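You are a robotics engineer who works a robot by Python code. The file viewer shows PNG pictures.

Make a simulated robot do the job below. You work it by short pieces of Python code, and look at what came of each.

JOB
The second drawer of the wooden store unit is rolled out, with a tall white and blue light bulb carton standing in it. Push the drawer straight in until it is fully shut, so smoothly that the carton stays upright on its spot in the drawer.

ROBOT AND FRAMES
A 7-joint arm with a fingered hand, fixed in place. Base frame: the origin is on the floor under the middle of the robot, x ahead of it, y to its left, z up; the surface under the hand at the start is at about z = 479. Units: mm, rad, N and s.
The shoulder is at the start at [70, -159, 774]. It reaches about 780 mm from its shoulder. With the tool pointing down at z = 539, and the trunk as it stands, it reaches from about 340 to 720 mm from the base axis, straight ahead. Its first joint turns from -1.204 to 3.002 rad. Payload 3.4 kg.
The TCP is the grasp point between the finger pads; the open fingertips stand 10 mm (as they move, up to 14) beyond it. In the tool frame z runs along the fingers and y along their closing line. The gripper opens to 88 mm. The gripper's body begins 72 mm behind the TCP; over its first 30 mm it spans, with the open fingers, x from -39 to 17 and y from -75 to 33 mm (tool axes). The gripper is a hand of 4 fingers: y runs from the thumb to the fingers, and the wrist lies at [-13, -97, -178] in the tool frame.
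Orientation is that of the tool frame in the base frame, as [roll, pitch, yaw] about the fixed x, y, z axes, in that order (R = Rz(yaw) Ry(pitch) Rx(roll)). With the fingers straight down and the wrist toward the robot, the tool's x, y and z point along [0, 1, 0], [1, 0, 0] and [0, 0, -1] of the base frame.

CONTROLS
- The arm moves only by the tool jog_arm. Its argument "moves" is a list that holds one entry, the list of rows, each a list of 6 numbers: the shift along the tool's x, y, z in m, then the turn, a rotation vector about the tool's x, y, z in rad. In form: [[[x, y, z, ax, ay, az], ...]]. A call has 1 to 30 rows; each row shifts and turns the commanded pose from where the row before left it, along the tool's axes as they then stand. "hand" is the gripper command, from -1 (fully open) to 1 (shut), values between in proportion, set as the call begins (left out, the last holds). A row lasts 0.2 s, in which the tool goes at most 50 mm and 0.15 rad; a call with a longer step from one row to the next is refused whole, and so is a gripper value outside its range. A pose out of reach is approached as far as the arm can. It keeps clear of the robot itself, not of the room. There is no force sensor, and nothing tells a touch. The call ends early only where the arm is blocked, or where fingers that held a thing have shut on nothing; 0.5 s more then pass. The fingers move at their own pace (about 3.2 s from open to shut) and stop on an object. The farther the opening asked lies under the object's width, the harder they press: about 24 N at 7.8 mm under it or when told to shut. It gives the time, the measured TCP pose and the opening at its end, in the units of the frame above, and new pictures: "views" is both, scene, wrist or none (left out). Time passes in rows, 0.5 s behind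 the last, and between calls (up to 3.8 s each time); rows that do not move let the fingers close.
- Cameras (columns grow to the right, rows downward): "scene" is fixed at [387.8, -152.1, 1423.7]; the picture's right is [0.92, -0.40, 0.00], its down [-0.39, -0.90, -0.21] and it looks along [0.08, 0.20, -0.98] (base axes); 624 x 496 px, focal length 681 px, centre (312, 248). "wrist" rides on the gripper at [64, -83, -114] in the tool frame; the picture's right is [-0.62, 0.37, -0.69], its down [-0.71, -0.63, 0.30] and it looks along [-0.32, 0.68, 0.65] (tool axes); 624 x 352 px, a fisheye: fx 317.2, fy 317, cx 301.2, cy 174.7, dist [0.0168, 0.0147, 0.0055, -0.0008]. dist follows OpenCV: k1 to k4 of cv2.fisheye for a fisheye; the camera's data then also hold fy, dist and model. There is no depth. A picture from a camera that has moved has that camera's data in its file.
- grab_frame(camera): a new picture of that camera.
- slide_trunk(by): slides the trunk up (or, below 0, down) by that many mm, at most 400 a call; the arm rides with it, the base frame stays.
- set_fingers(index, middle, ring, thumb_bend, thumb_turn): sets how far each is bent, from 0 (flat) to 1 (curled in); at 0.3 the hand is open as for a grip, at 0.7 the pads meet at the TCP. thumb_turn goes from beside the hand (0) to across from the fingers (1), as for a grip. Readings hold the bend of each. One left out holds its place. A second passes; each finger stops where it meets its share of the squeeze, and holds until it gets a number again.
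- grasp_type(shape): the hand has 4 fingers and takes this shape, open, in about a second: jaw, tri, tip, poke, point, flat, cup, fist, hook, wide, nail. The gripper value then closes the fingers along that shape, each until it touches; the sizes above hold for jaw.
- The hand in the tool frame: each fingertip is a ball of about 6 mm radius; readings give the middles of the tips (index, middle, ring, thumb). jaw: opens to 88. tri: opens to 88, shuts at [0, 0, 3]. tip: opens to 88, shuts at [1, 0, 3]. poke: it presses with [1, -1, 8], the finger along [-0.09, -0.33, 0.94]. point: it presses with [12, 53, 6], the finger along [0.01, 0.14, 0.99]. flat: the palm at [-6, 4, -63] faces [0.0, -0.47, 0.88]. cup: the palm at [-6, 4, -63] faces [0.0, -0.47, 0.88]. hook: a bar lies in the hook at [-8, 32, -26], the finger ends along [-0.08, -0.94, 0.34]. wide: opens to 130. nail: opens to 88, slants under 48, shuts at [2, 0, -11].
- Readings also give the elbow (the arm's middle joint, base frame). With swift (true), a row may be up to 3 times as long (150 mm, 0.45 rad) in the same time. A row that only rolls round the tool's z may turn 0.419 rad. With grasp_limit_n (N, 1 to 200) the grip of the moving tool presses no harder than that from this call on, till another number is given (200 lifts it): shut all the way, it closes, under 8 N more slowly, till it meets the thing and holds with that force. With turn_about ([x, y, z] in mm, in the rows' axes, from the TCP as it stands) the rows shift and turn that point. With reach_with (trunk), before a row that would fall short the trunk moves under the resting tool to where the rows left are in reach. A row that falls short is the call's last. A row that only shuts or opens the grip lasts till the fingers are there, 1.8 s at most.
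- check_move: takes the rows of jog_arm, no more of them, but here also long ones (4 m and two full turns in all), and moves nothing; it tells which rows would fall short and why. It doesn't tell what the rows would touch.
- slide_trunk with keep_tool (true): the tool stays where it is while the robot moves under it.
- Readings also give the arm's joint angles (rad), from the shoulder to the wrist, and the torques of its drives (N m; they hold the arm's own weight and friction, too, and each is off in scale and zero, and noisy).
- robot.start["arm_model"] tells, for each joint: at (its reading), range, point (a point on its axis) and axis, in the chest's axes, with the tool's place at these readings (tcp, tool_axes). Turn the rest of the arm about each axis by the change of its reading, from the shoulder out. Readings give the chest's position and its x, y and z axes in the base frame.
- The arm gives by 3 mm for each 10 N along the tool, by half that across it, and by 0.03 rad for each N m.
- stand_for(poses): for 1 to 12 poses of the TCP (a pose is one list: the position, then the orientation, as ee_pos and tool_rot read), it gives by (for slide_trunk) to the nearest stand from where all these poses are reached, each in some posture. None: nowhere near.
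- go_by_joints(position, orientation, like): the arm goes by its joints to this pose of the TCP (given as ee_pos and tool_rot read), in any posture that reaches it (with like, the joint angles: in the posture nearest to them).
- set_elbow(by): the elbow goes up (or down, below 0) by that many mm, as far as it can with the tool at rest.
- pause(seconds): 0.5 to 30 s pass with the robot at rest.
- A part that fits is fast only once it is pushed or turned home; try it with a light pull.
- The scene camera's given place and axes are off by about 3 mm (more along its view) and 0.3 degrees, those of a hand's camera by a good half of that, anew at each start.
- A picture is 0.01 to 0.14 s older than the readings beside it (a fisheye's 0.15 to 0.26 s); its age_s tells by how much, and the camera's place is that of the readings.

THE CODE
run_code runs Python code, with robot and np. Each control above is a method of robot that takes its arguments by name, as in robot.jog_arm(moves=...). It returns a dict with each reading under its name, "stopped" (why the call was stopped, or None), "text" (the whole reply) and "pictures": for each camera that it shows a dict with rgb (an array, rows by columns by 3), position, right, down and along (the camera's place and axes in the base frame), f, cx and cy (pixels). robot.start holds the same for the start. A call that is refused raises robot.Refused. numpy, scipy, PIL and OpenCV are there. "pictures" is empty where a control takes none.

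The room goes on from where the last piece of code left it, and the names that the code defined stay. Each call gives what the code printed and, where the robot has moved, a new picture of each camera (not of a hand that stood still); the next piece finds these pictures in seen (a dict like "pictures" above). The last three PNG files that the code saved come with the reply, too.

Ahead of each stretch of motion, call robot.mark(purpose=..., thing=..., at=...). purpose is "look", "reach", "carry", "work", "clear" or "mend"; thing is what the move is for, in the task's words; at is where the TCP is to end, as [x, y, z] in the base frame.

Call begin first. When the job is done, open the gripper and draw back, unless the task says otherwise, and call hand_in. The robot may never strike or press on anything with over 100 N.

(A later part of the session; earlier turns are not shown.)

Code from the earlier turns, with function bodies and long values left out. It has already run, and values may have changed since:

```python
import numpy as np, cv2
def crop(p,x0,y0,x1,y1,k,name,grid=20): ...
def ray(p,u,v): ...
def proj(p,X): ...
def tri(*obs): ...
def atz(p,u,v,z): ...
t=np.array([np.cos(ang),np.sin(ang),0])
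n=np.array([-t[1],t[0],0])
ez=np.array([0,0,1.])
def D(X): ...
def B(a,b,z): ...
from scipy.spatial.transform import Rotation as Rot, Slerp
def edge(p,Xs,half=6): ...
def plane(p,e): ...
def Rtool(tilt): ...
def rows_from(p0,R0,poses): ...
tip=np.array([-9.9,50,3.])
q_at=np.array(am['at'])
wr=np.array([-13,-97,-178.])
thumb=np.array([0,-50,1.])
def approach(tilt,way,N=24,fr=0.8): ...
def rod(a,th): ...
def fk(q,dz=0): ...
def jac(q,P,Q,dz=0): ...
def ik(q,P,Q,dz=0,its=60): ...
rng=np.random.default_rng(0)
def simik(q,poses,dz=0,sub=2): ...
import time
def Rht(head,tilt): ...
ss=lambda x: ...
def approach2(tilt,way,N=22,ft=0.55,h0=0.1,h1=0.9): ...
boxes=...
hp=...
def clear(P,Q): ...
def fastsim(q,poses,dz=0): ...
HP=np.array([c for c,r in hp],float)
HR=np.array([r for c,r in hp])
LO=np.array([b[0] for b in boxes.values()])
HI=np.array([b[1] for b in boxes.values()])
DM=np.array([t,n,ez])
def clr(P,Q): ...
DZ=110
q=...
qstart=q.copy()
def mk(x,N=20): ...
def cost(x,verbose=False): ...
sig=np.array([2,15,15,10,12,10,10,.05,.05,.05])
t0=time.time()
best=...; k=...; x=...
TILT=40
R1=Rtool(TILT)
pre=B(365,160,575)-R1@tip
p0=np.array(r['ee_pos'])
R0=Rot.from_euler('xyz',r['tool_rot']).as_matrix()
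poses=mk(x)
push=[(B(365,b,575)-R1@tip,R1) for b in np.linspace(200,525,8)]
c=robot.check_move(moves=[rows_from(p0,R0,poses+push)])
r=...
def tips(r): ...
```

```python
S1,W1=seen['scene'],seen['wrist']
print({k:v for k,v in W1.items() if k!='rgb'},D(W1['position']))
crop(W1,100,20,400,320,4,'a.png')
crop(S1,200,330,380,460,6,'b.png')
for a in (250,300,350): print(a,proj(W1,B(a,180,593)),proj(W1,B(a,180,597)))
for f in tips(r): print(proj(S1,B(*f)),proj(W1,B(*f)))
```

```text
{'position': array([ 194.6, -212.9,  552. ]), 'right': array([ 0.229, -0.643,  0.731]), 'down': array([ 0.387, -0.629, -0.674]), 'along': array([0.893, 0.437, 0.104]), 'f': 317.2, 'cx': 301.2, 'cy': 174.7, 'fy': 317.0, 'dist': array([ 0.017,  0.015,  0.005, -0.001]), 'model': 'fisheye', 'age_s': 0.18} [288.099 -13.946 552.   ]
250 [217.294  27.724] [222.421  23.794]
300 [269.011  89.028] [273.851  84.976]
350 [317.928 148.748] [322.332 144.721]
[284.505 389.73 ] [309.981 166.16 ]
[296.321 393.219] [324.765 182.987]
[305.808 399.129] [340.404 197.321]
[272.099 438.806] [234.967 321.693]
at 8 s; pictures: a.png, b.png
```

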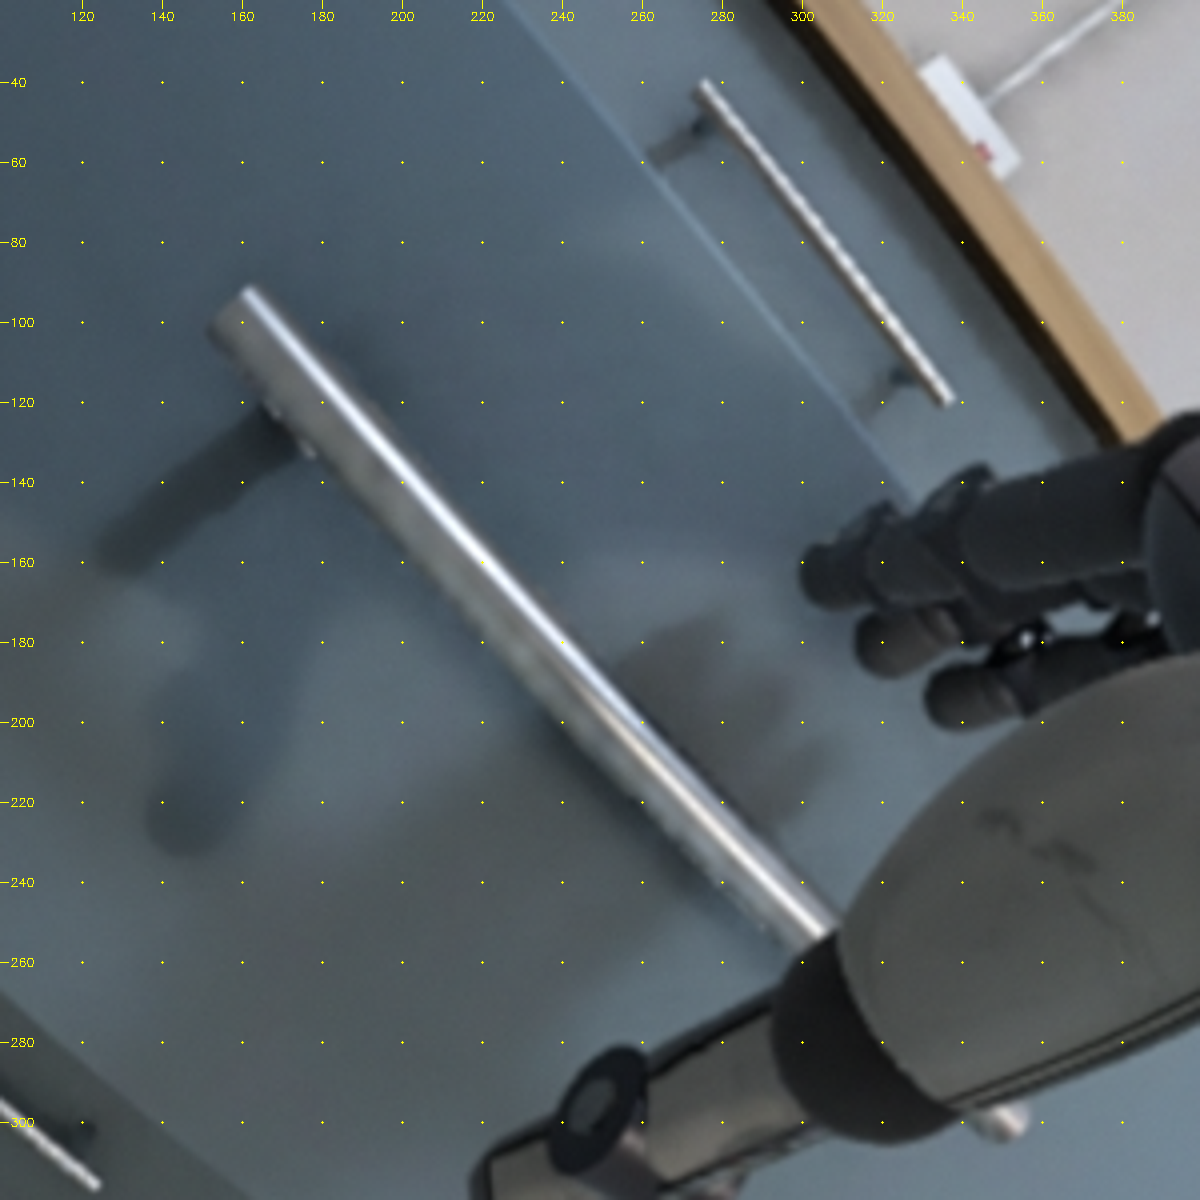

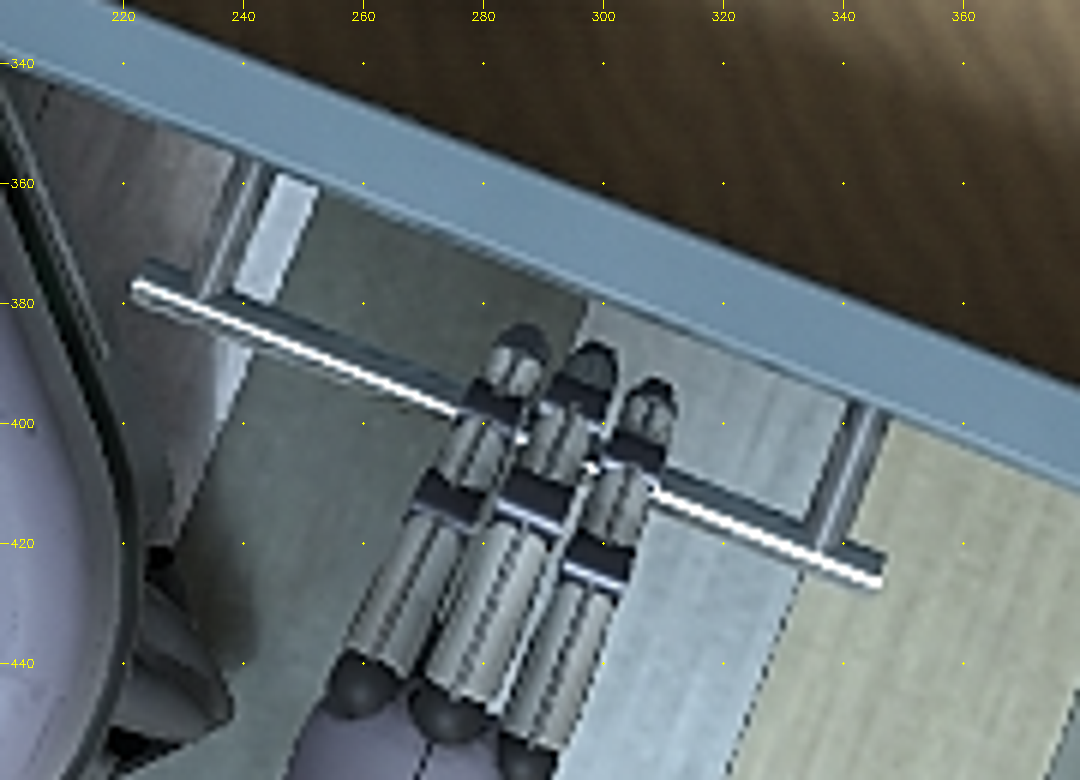

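```python
for a,b in (((222,375.5),(157,96)),((346.5,425),(352,302))): 
    Xh,e=tri((S1,*a),(W1,*b));print('h2',D(Xh),np.round(e,1))
for a,b in (((321,85.5),(274.5,40.5)),((463,136.5),(336,121))): 
    Xh,e=tri((S1,*a),(W1,*b));print('h1',D(Xh),np.round(e,1))
key='fingertips at the last pose, as now bent (base frame)'
def cm(vec):
    c=robot.check_move(moves=[[[*map(float,R1.T@vec/1000),0,0,0]]]);return np.array([D(np.array(f)) for f in c[key]])
a0=cm(n*0.1);a1=cm(n*355);print(a0,a1,(a1-a0).mean(0))
dd=(a1-a0).mean(0);push_dir=n-t*dd[0]/355-ez*dd[2]/355;push_dir/=np.linalg.norm(push_dir);print(D(push_dir))
N=14
sN=np.array([52*ss(i/N) for i in range(N+1)]);sZ=np.array([-3*ss(i/4) for i in range(N+1)])
rows=[[*map(float,R1.T@(push_dir*a+ez*b)/1000),0,0,0] for a,b in zip(np.diff(sN),np.diff(sZ))]
robot.mark(purpose='work',thing='second drawer',at=[float(v) for v in B(364,516,575)-R1@tip])
r_pre=r
r=robot.jog_arm(moves=[rows]);print(r['text']);print(tips(r))
```

```text
h2 [264.694 147.317 541.043] [1.5 1.5]
h2 [435.36  148.661 540.225] [0.2 0.2]
h1 [265.027 486.013 715.653] [1.9 1.9]
h1 [434.145 488.054 713.525] [0.8 0.8]
[[349.162 159.295 578.   ]
 [363.309 160.66  578.   ]
 [378.151 158.487 580.   ]
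 [355.301  94.927 503.   ]] [[350.401 514.261 578.   ]
 [364.548 515.626 578.   ]
 [377.975 513.457 580.   ]
 [355.126 449.897 503.   ]] [  0.532 354.968   0.   ]
[-0.001  1.     0.   ]
t: 10.5
ee_pos: [376.2, -124.6, 537.3]
tool_rot: [2.269, 0.005, 2.354]
finger_gap: 87.5
shape: jaw
bend: [0.3, 0.3, 0.3, 0.3, 0.97]
fingertips: [[5.0, 48.7, 2.2], [-9.9, 50.0, 3.0], [-23.2, 49.6, 0.4], [-0.1, -50.0, 1.2]]
joint angles: [1.574, 0.867, 0.188, 1.948, -1.555, 1.316, -0.377]
joint torques: [6.95, -1.04, 3.58, 1.85, -0.27, 0.49, 0.15]
elbow: [255.7, -369.6, 855.4]
joints allow a turn about the tool's z of: [5.061, -3.84]
trunk travel left (down, up): [-507.0, 333.0]
chest position: [0.6, -1.9, 883.8]
chest axes: [[1.0, 0.0, 0.0], [0.0, 1.0, 0.0018], [0.0, -0.0018, 1.0]]
[[349.746 209.691 573.164]
 [364.652 211.055 573.72 ]
 [377.932 208.731 575.152]
 [354.856 145.447 498.23 ]]
at 10 s; pictures: scene, wrist
```

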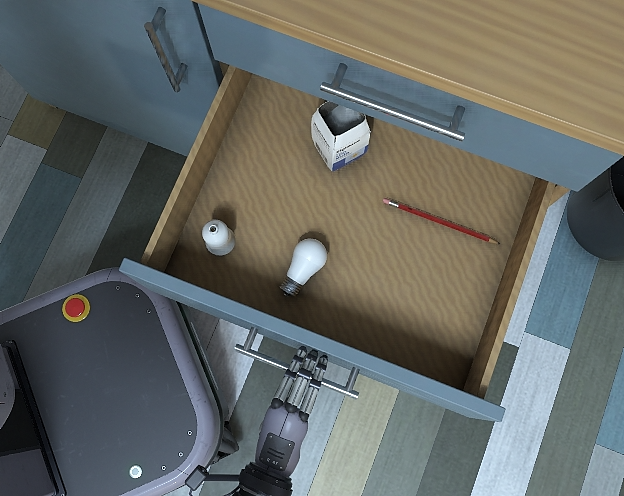

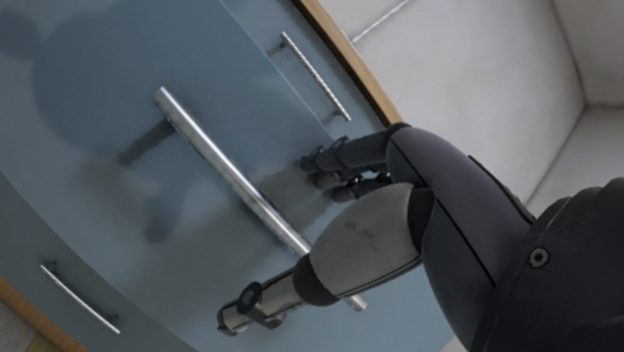

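```python
S2,W2=seen['scene'],seen['wrist']
def ortho(p,z,t0,t1,n0,n1,res=0.5):
    T,Nn=np.meshgrid(np.arange(t0,t1,res),np.arange(n0,n1,res))
    Xw=T[...,None]*t+Nn[...,None]*n+z*ez-p['position']
    u=p['cx']+p['f']*(Xw@p['right'])/(Xw@p['along']);v=p['cy']+p['f']*(Xw@p['down'])/(Xw@p['along'])
    return cv2.remap(p['rgb'],u.astype('f4'),v.astype('f4'),cv2.INTER_CUBIC)
def shift(pa,pb,z,t0,t1,n0,n1,guess):
    A=ortho(pa,z,t0,t1,n0,n1);Bb=ortho(pb,z,t0-8,t1+8,n0+guess-12,n1+guess+12)
    m=cv2.matchTemplate(Bb,A,cv2.TM_CCOEFF_NORMED);_,v,_,l=cv2.minMaxLoc(m);return l[0]*.5-8,l[1]*.5-12+guess,round(v,2)
for k,a in {'front corner':(597,570,606,175,200),'handle':(541,260,300,140,165),'carton top':(597,265,310,432,470),'carton foot':(477,280,320,425,455),'pencil':(477,368,410,410,430),'bulb':(495,265,335,215,320),'bottle':(545,165,195,265,295)}.items():
    print(k,shift(S1,S2,*a,37))
print('posts open',D(atz(S1,241.5,357,541)))
crop(S2,280,70,420,200,6,'a.png')
print(cm(n*0.1))
```

```text
front corner (0.0, 40.0, 0.92)
handle (0.0, 39.5, 0.62)
carton top (0.0, 40.0, 0.97)
carton foot (-0.5, 41.0, 0.94)
pencil (0.0, 40.0, 0.95)
bulb (0.0, 40.0, 0.99)
bottle (0.0, 40.0, 0.95)
posts open [280.24  178.124 541.   ]
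[[349.344 211.621 575.   ]
 [363.491 212.986 575.   ]
 [377.624 210.108 577.   ]
 [354.774 146.548 500.   ]]
at 10 s; pictures: scene, wrist, a.png
```

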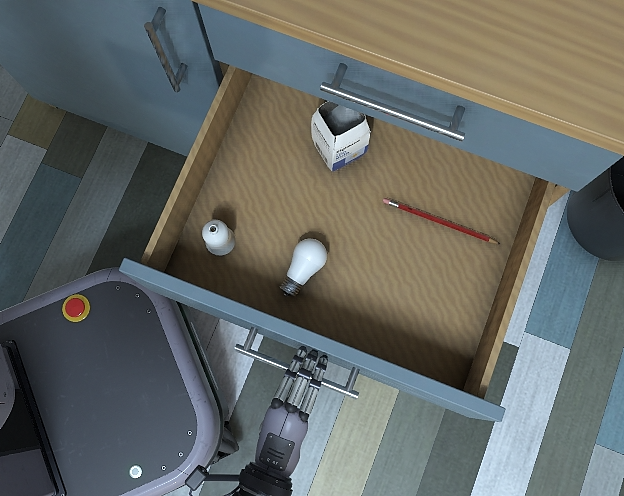

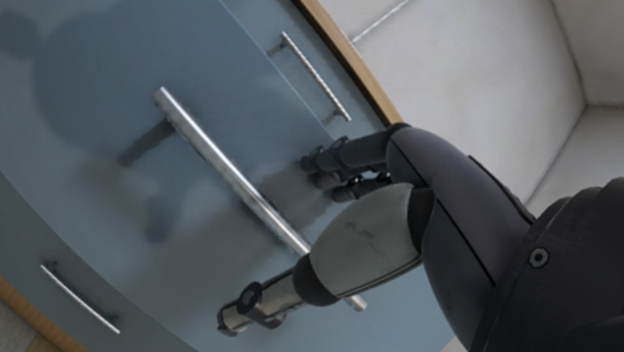

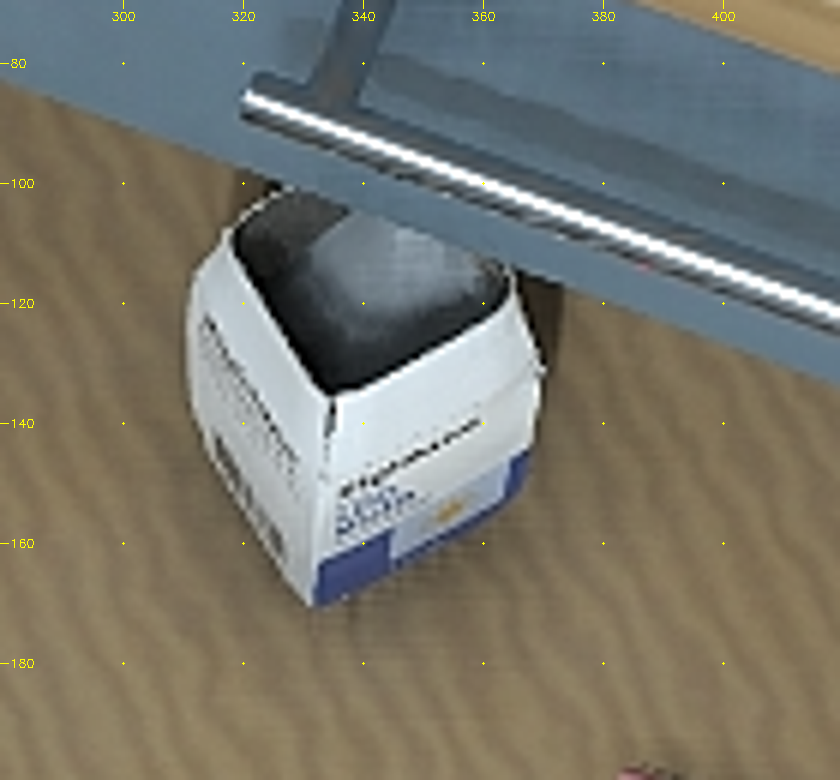

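```python
N=30
sN=np.array([302*ss(i/N) for i in range(N+1)])
rows=[[*map(float,R1.T@(push_dir*a)/1000),0,0,0] for a in np.diff(sN)]
c=robot.check_move(moves=[rows]);print(c['text'],[D(np.array(f)) for f in c[key]])
if c['text'].startswith('every row'):
    robot.mark(purpose='work',thing='second drawer',at=[float(v) for v in B(364,514.5,575)-R1@tip])
    r=robot.jog_arm(moves=[rows]);print(r['text']);print(tips(r))
```

```text
every row is in reach
fingertips at the last pose, as now bent (base frame): [[610.0, 118.0, 574.0], [621.0, 109.0, 575.0], [629.0, 97.0, 577.0], [568.0, 68.0, 499.0]] [array([349.691, 513.556, 574.   ]), array([363.838, 514.921, 575.   ]), array([377.97 , 512.043, 577.   ]), array([355.121, 448.483, 499.   ])]
t: 16.8
ee_pos: [589.1, 88.3, 539.8]
tool_rot: [2.258, 0.003, 2.359]
finger_gap: 87.0
shape: jaw
bend: [0.3, 0.31, 0.3, 0.3, 0.97]
fingertips: [[5.0, 48.7, 2.2], [-8.2, 49.3, 2.8], [-23.2, 49.6, 0.4], [-0.1, -50.0, 1.2]]
joint angles: [1.384, 0.194, 0.667, 1.208, -1.1, 0.916, -0.168]
joint torques: [12.62, -2.35, 5.41, -1.12, -0.15, 0.34, 0.19]
elbow: [337.6, -196.5, 812.1]
joints allow a turn about the tool's z of: [6.283, -2.967]
trunk travel left (down, up): [-507.0, 333.0]
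chest position: [0.5, -1.7, 883.4]
chest axes: [[1.0, -0.0002, 0.0001], [0.0002, 1.0, 0.0016], [-0.0001, -0.0016, 1.0]]
[[350.703 510.353 576.035]
 [363.903 511.189 576.158]
 [378.896 509.514 577.958]
 [355.986 446.964 500.388]]
at 17 s; pictures: scene, wrist
```

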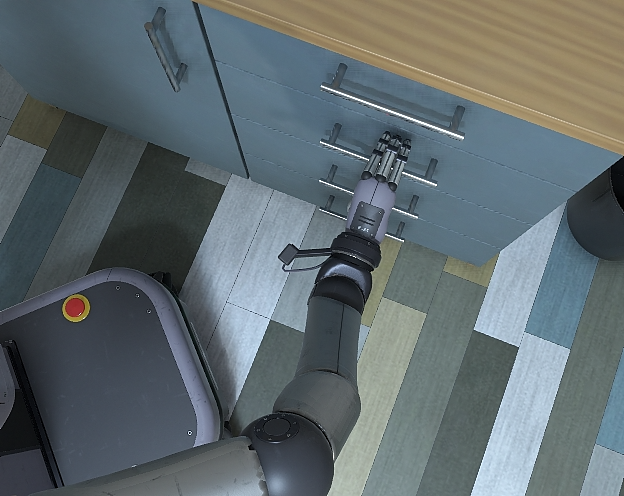

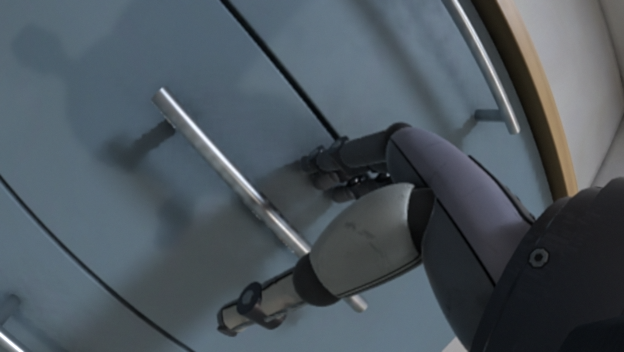

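```python
S3,W3=seen['scene'],seen['wrist']
crop(S3,180,10,360,220,5,'a.png')
crop(S3,390,110,624,280,5,'b.png')
for a,b in (((320.5,142),(156,93)),((436.5,184.5),(362,309))): 
    Xh,e=tri((S3,*a),(W3,*b));print('h2',D(Xh),np.round(e,1),D(atz(S3,*a,541)))
```

```text
h2 [266.501 487.208 539.791] [1.6 1.6] [268.264 486.978 541.   ]
h2 [436.704 488.301 539.108] [0.1 0.1] [436.494 487.716 541.   ]
at 17 s; pictures: a.png, b.png
```

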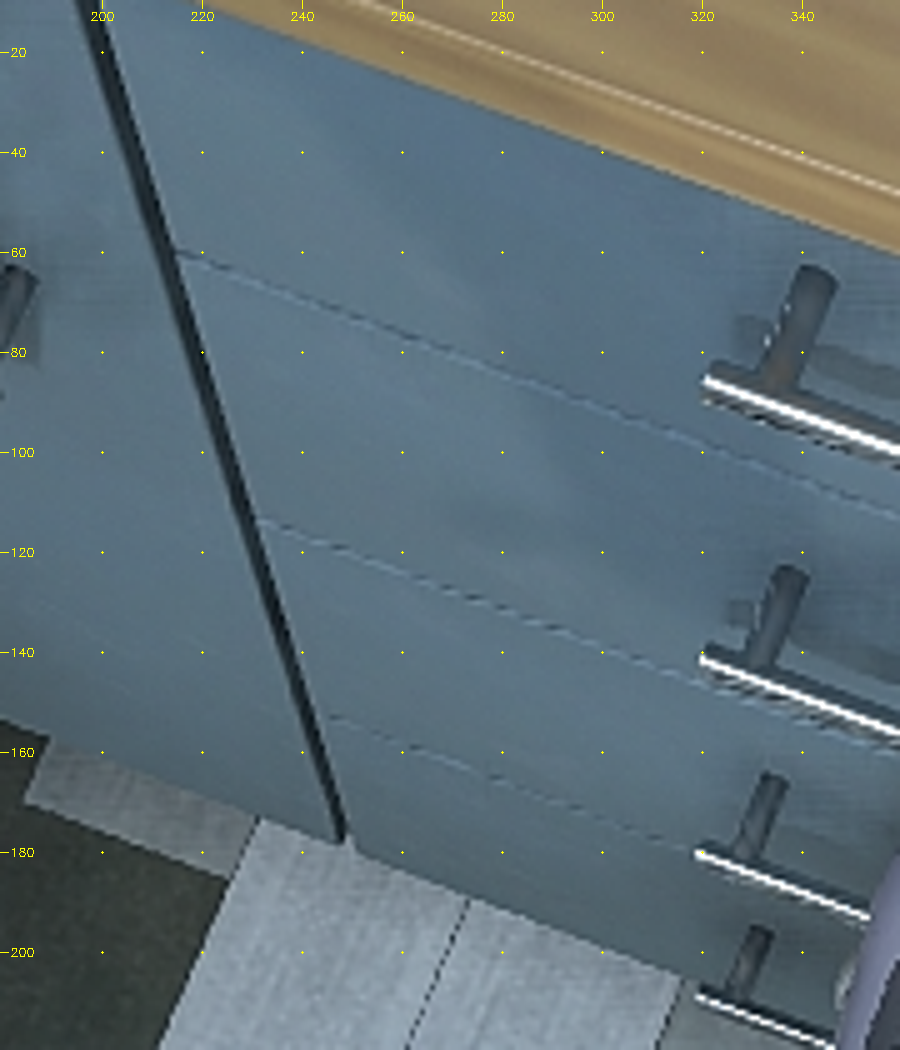

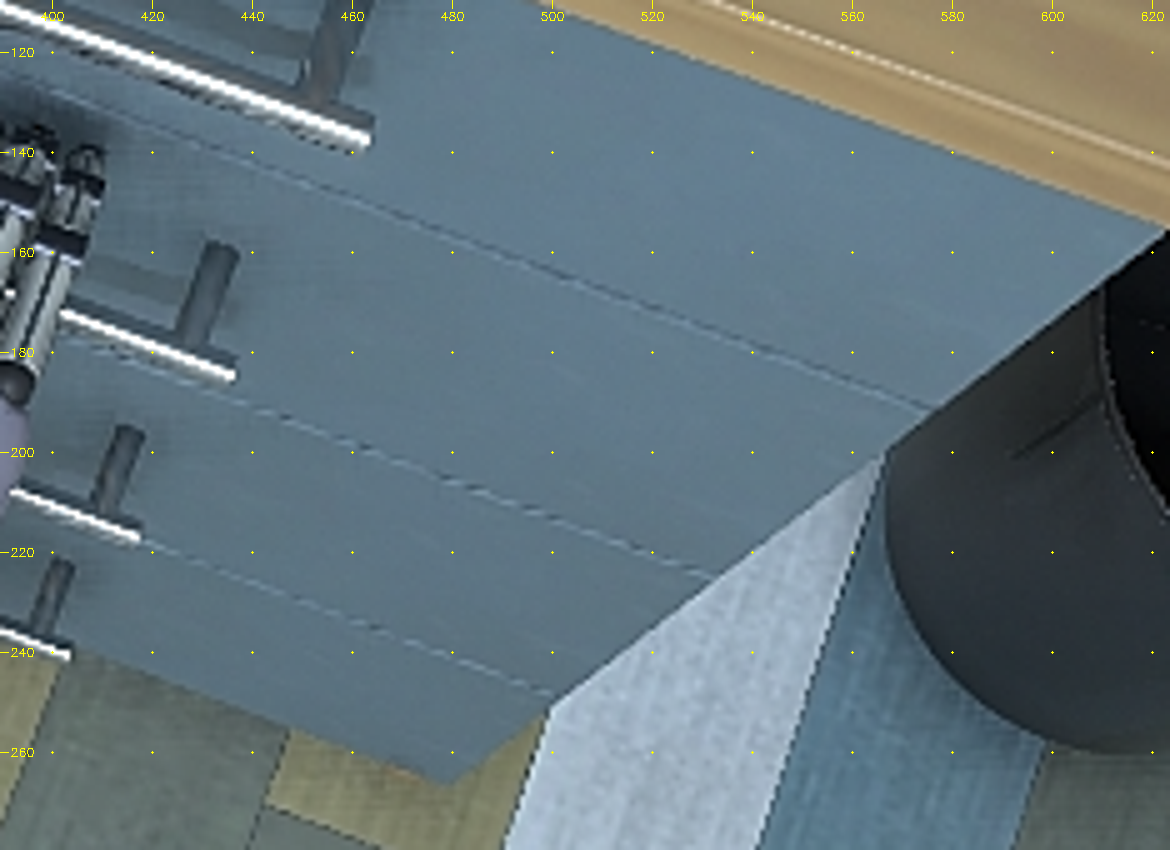

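```python
N=8
sN=np.array([-130*ss(i/N) for i in range(N+1)])
rows=[[*map(float,R1.T@(push_dir*a)/1000),0,0,0] for a in np.diff(sN)]
robot.mark(purpose='clear',thing='second drawer',at=[float(v) for v in B(364,384.5,575)-R1@tip])
r=robot.jog_arm(moves=[rows],hand=-1,views='both');print(r['text']);print(tips(r))
S4=r['pictures']['scene']
print(shift(S3,S4,541,412,445,478,520,0))
crop(S4,280,40,624,280,4,'a.png')
```

```text
t: 18.9
ee_pos: [498.9, -1.6, 538.0]
tool_rot: [2.266, 0.002, 2.359]
finger_gap: 87.3
shape: jaw
bend: [0.3, 0.3, 0.3, 0.29, 0.97]
fingertips: [[5.0, 48.7, 2.2], [-8.8, 51.1, 2.8], [-23.2, 49.6, 0.4], [-0.1, -50.0, 1.2]]
joint angles: [1.478, 0.508, 0.536, 1.667, -1.208, 1.103, -0.332]
joint torques: [10.28, 1.04, 3.57, 0.87, -0.27, 0.67, 0.16]
elbow: [317.6, -280.6, 835.7]
joints allow a turn about the tool's z of: [6.283, -3.316]
trunk travel left (down, up): [-507.0, 333.0]
chest position: [1.2, -1.2, 884.0]
chest axes: [[1.0, 0.0, -0.0007], [0.0, 1.0, 0.001], [0.0007, -0.001, 1.0]]
[[350.083 383.294 573.979]
 [363.881 385.283 575.465]
 [378.279 382.469 575.879]
 [355.289 319.301 498.835]]
(0.0, 0.0, 1.0)
at 19 s; pictures: scene, wrist, a.png
```

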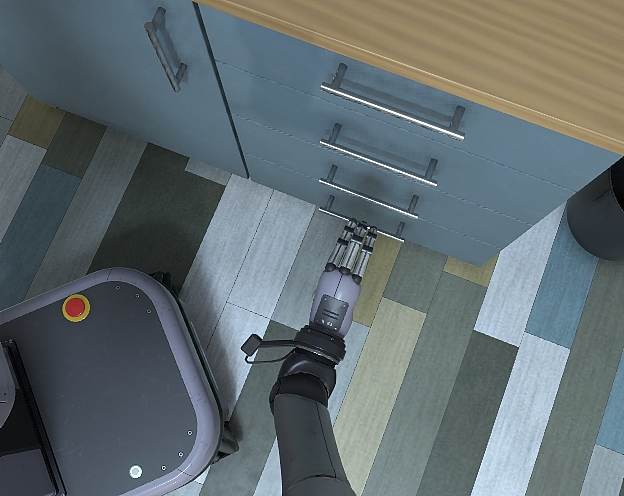

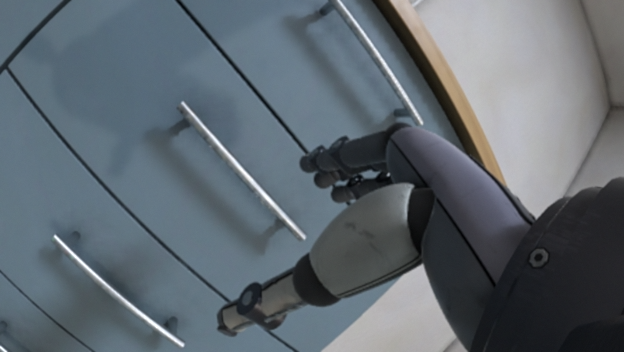

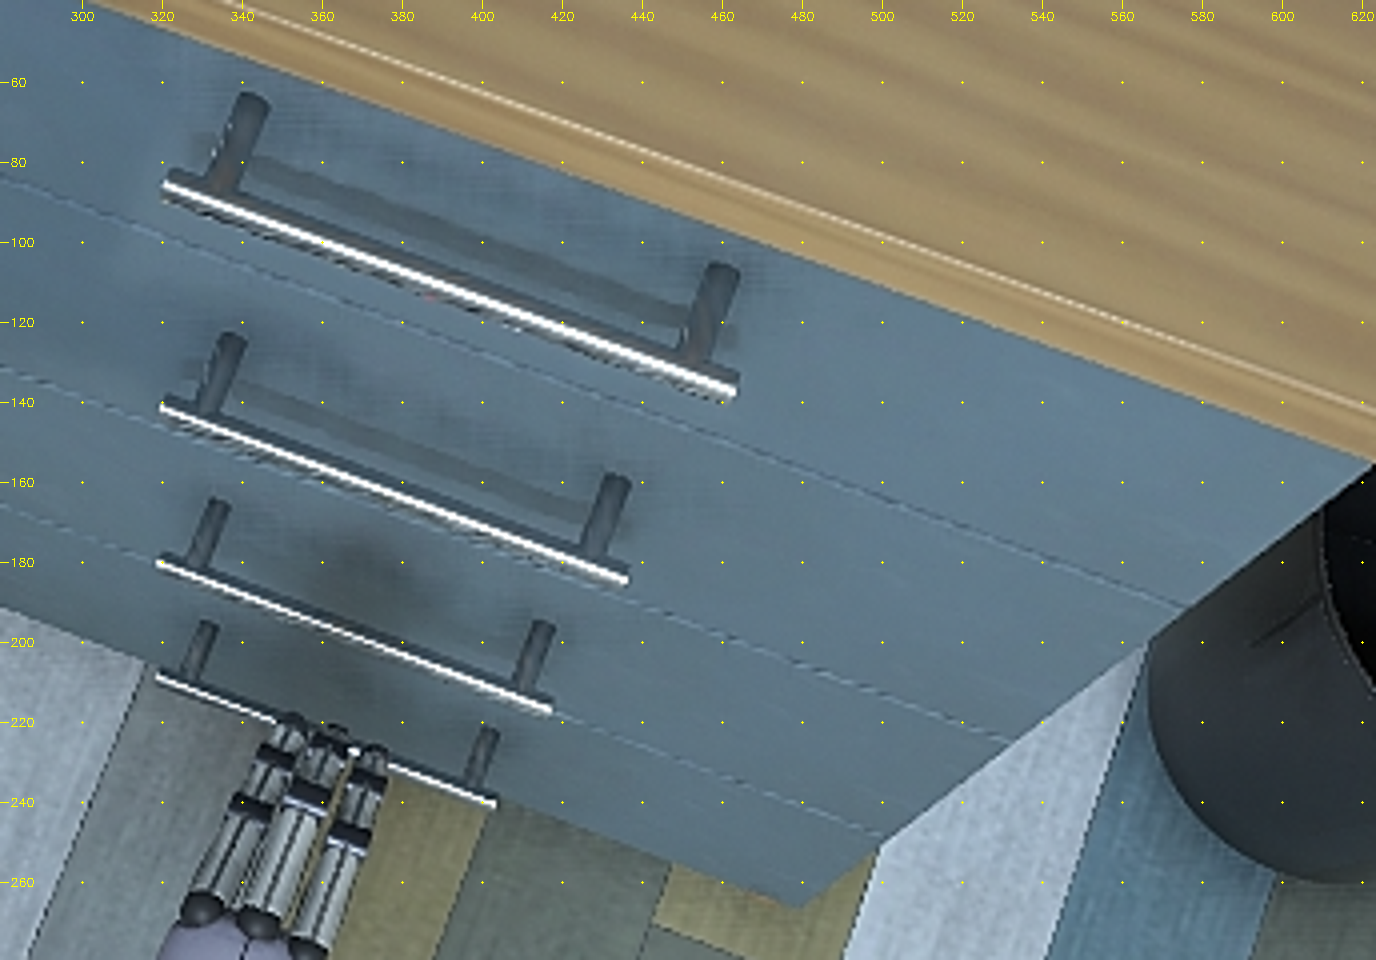

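Request:
hand_in()

```text
Handed in.
```

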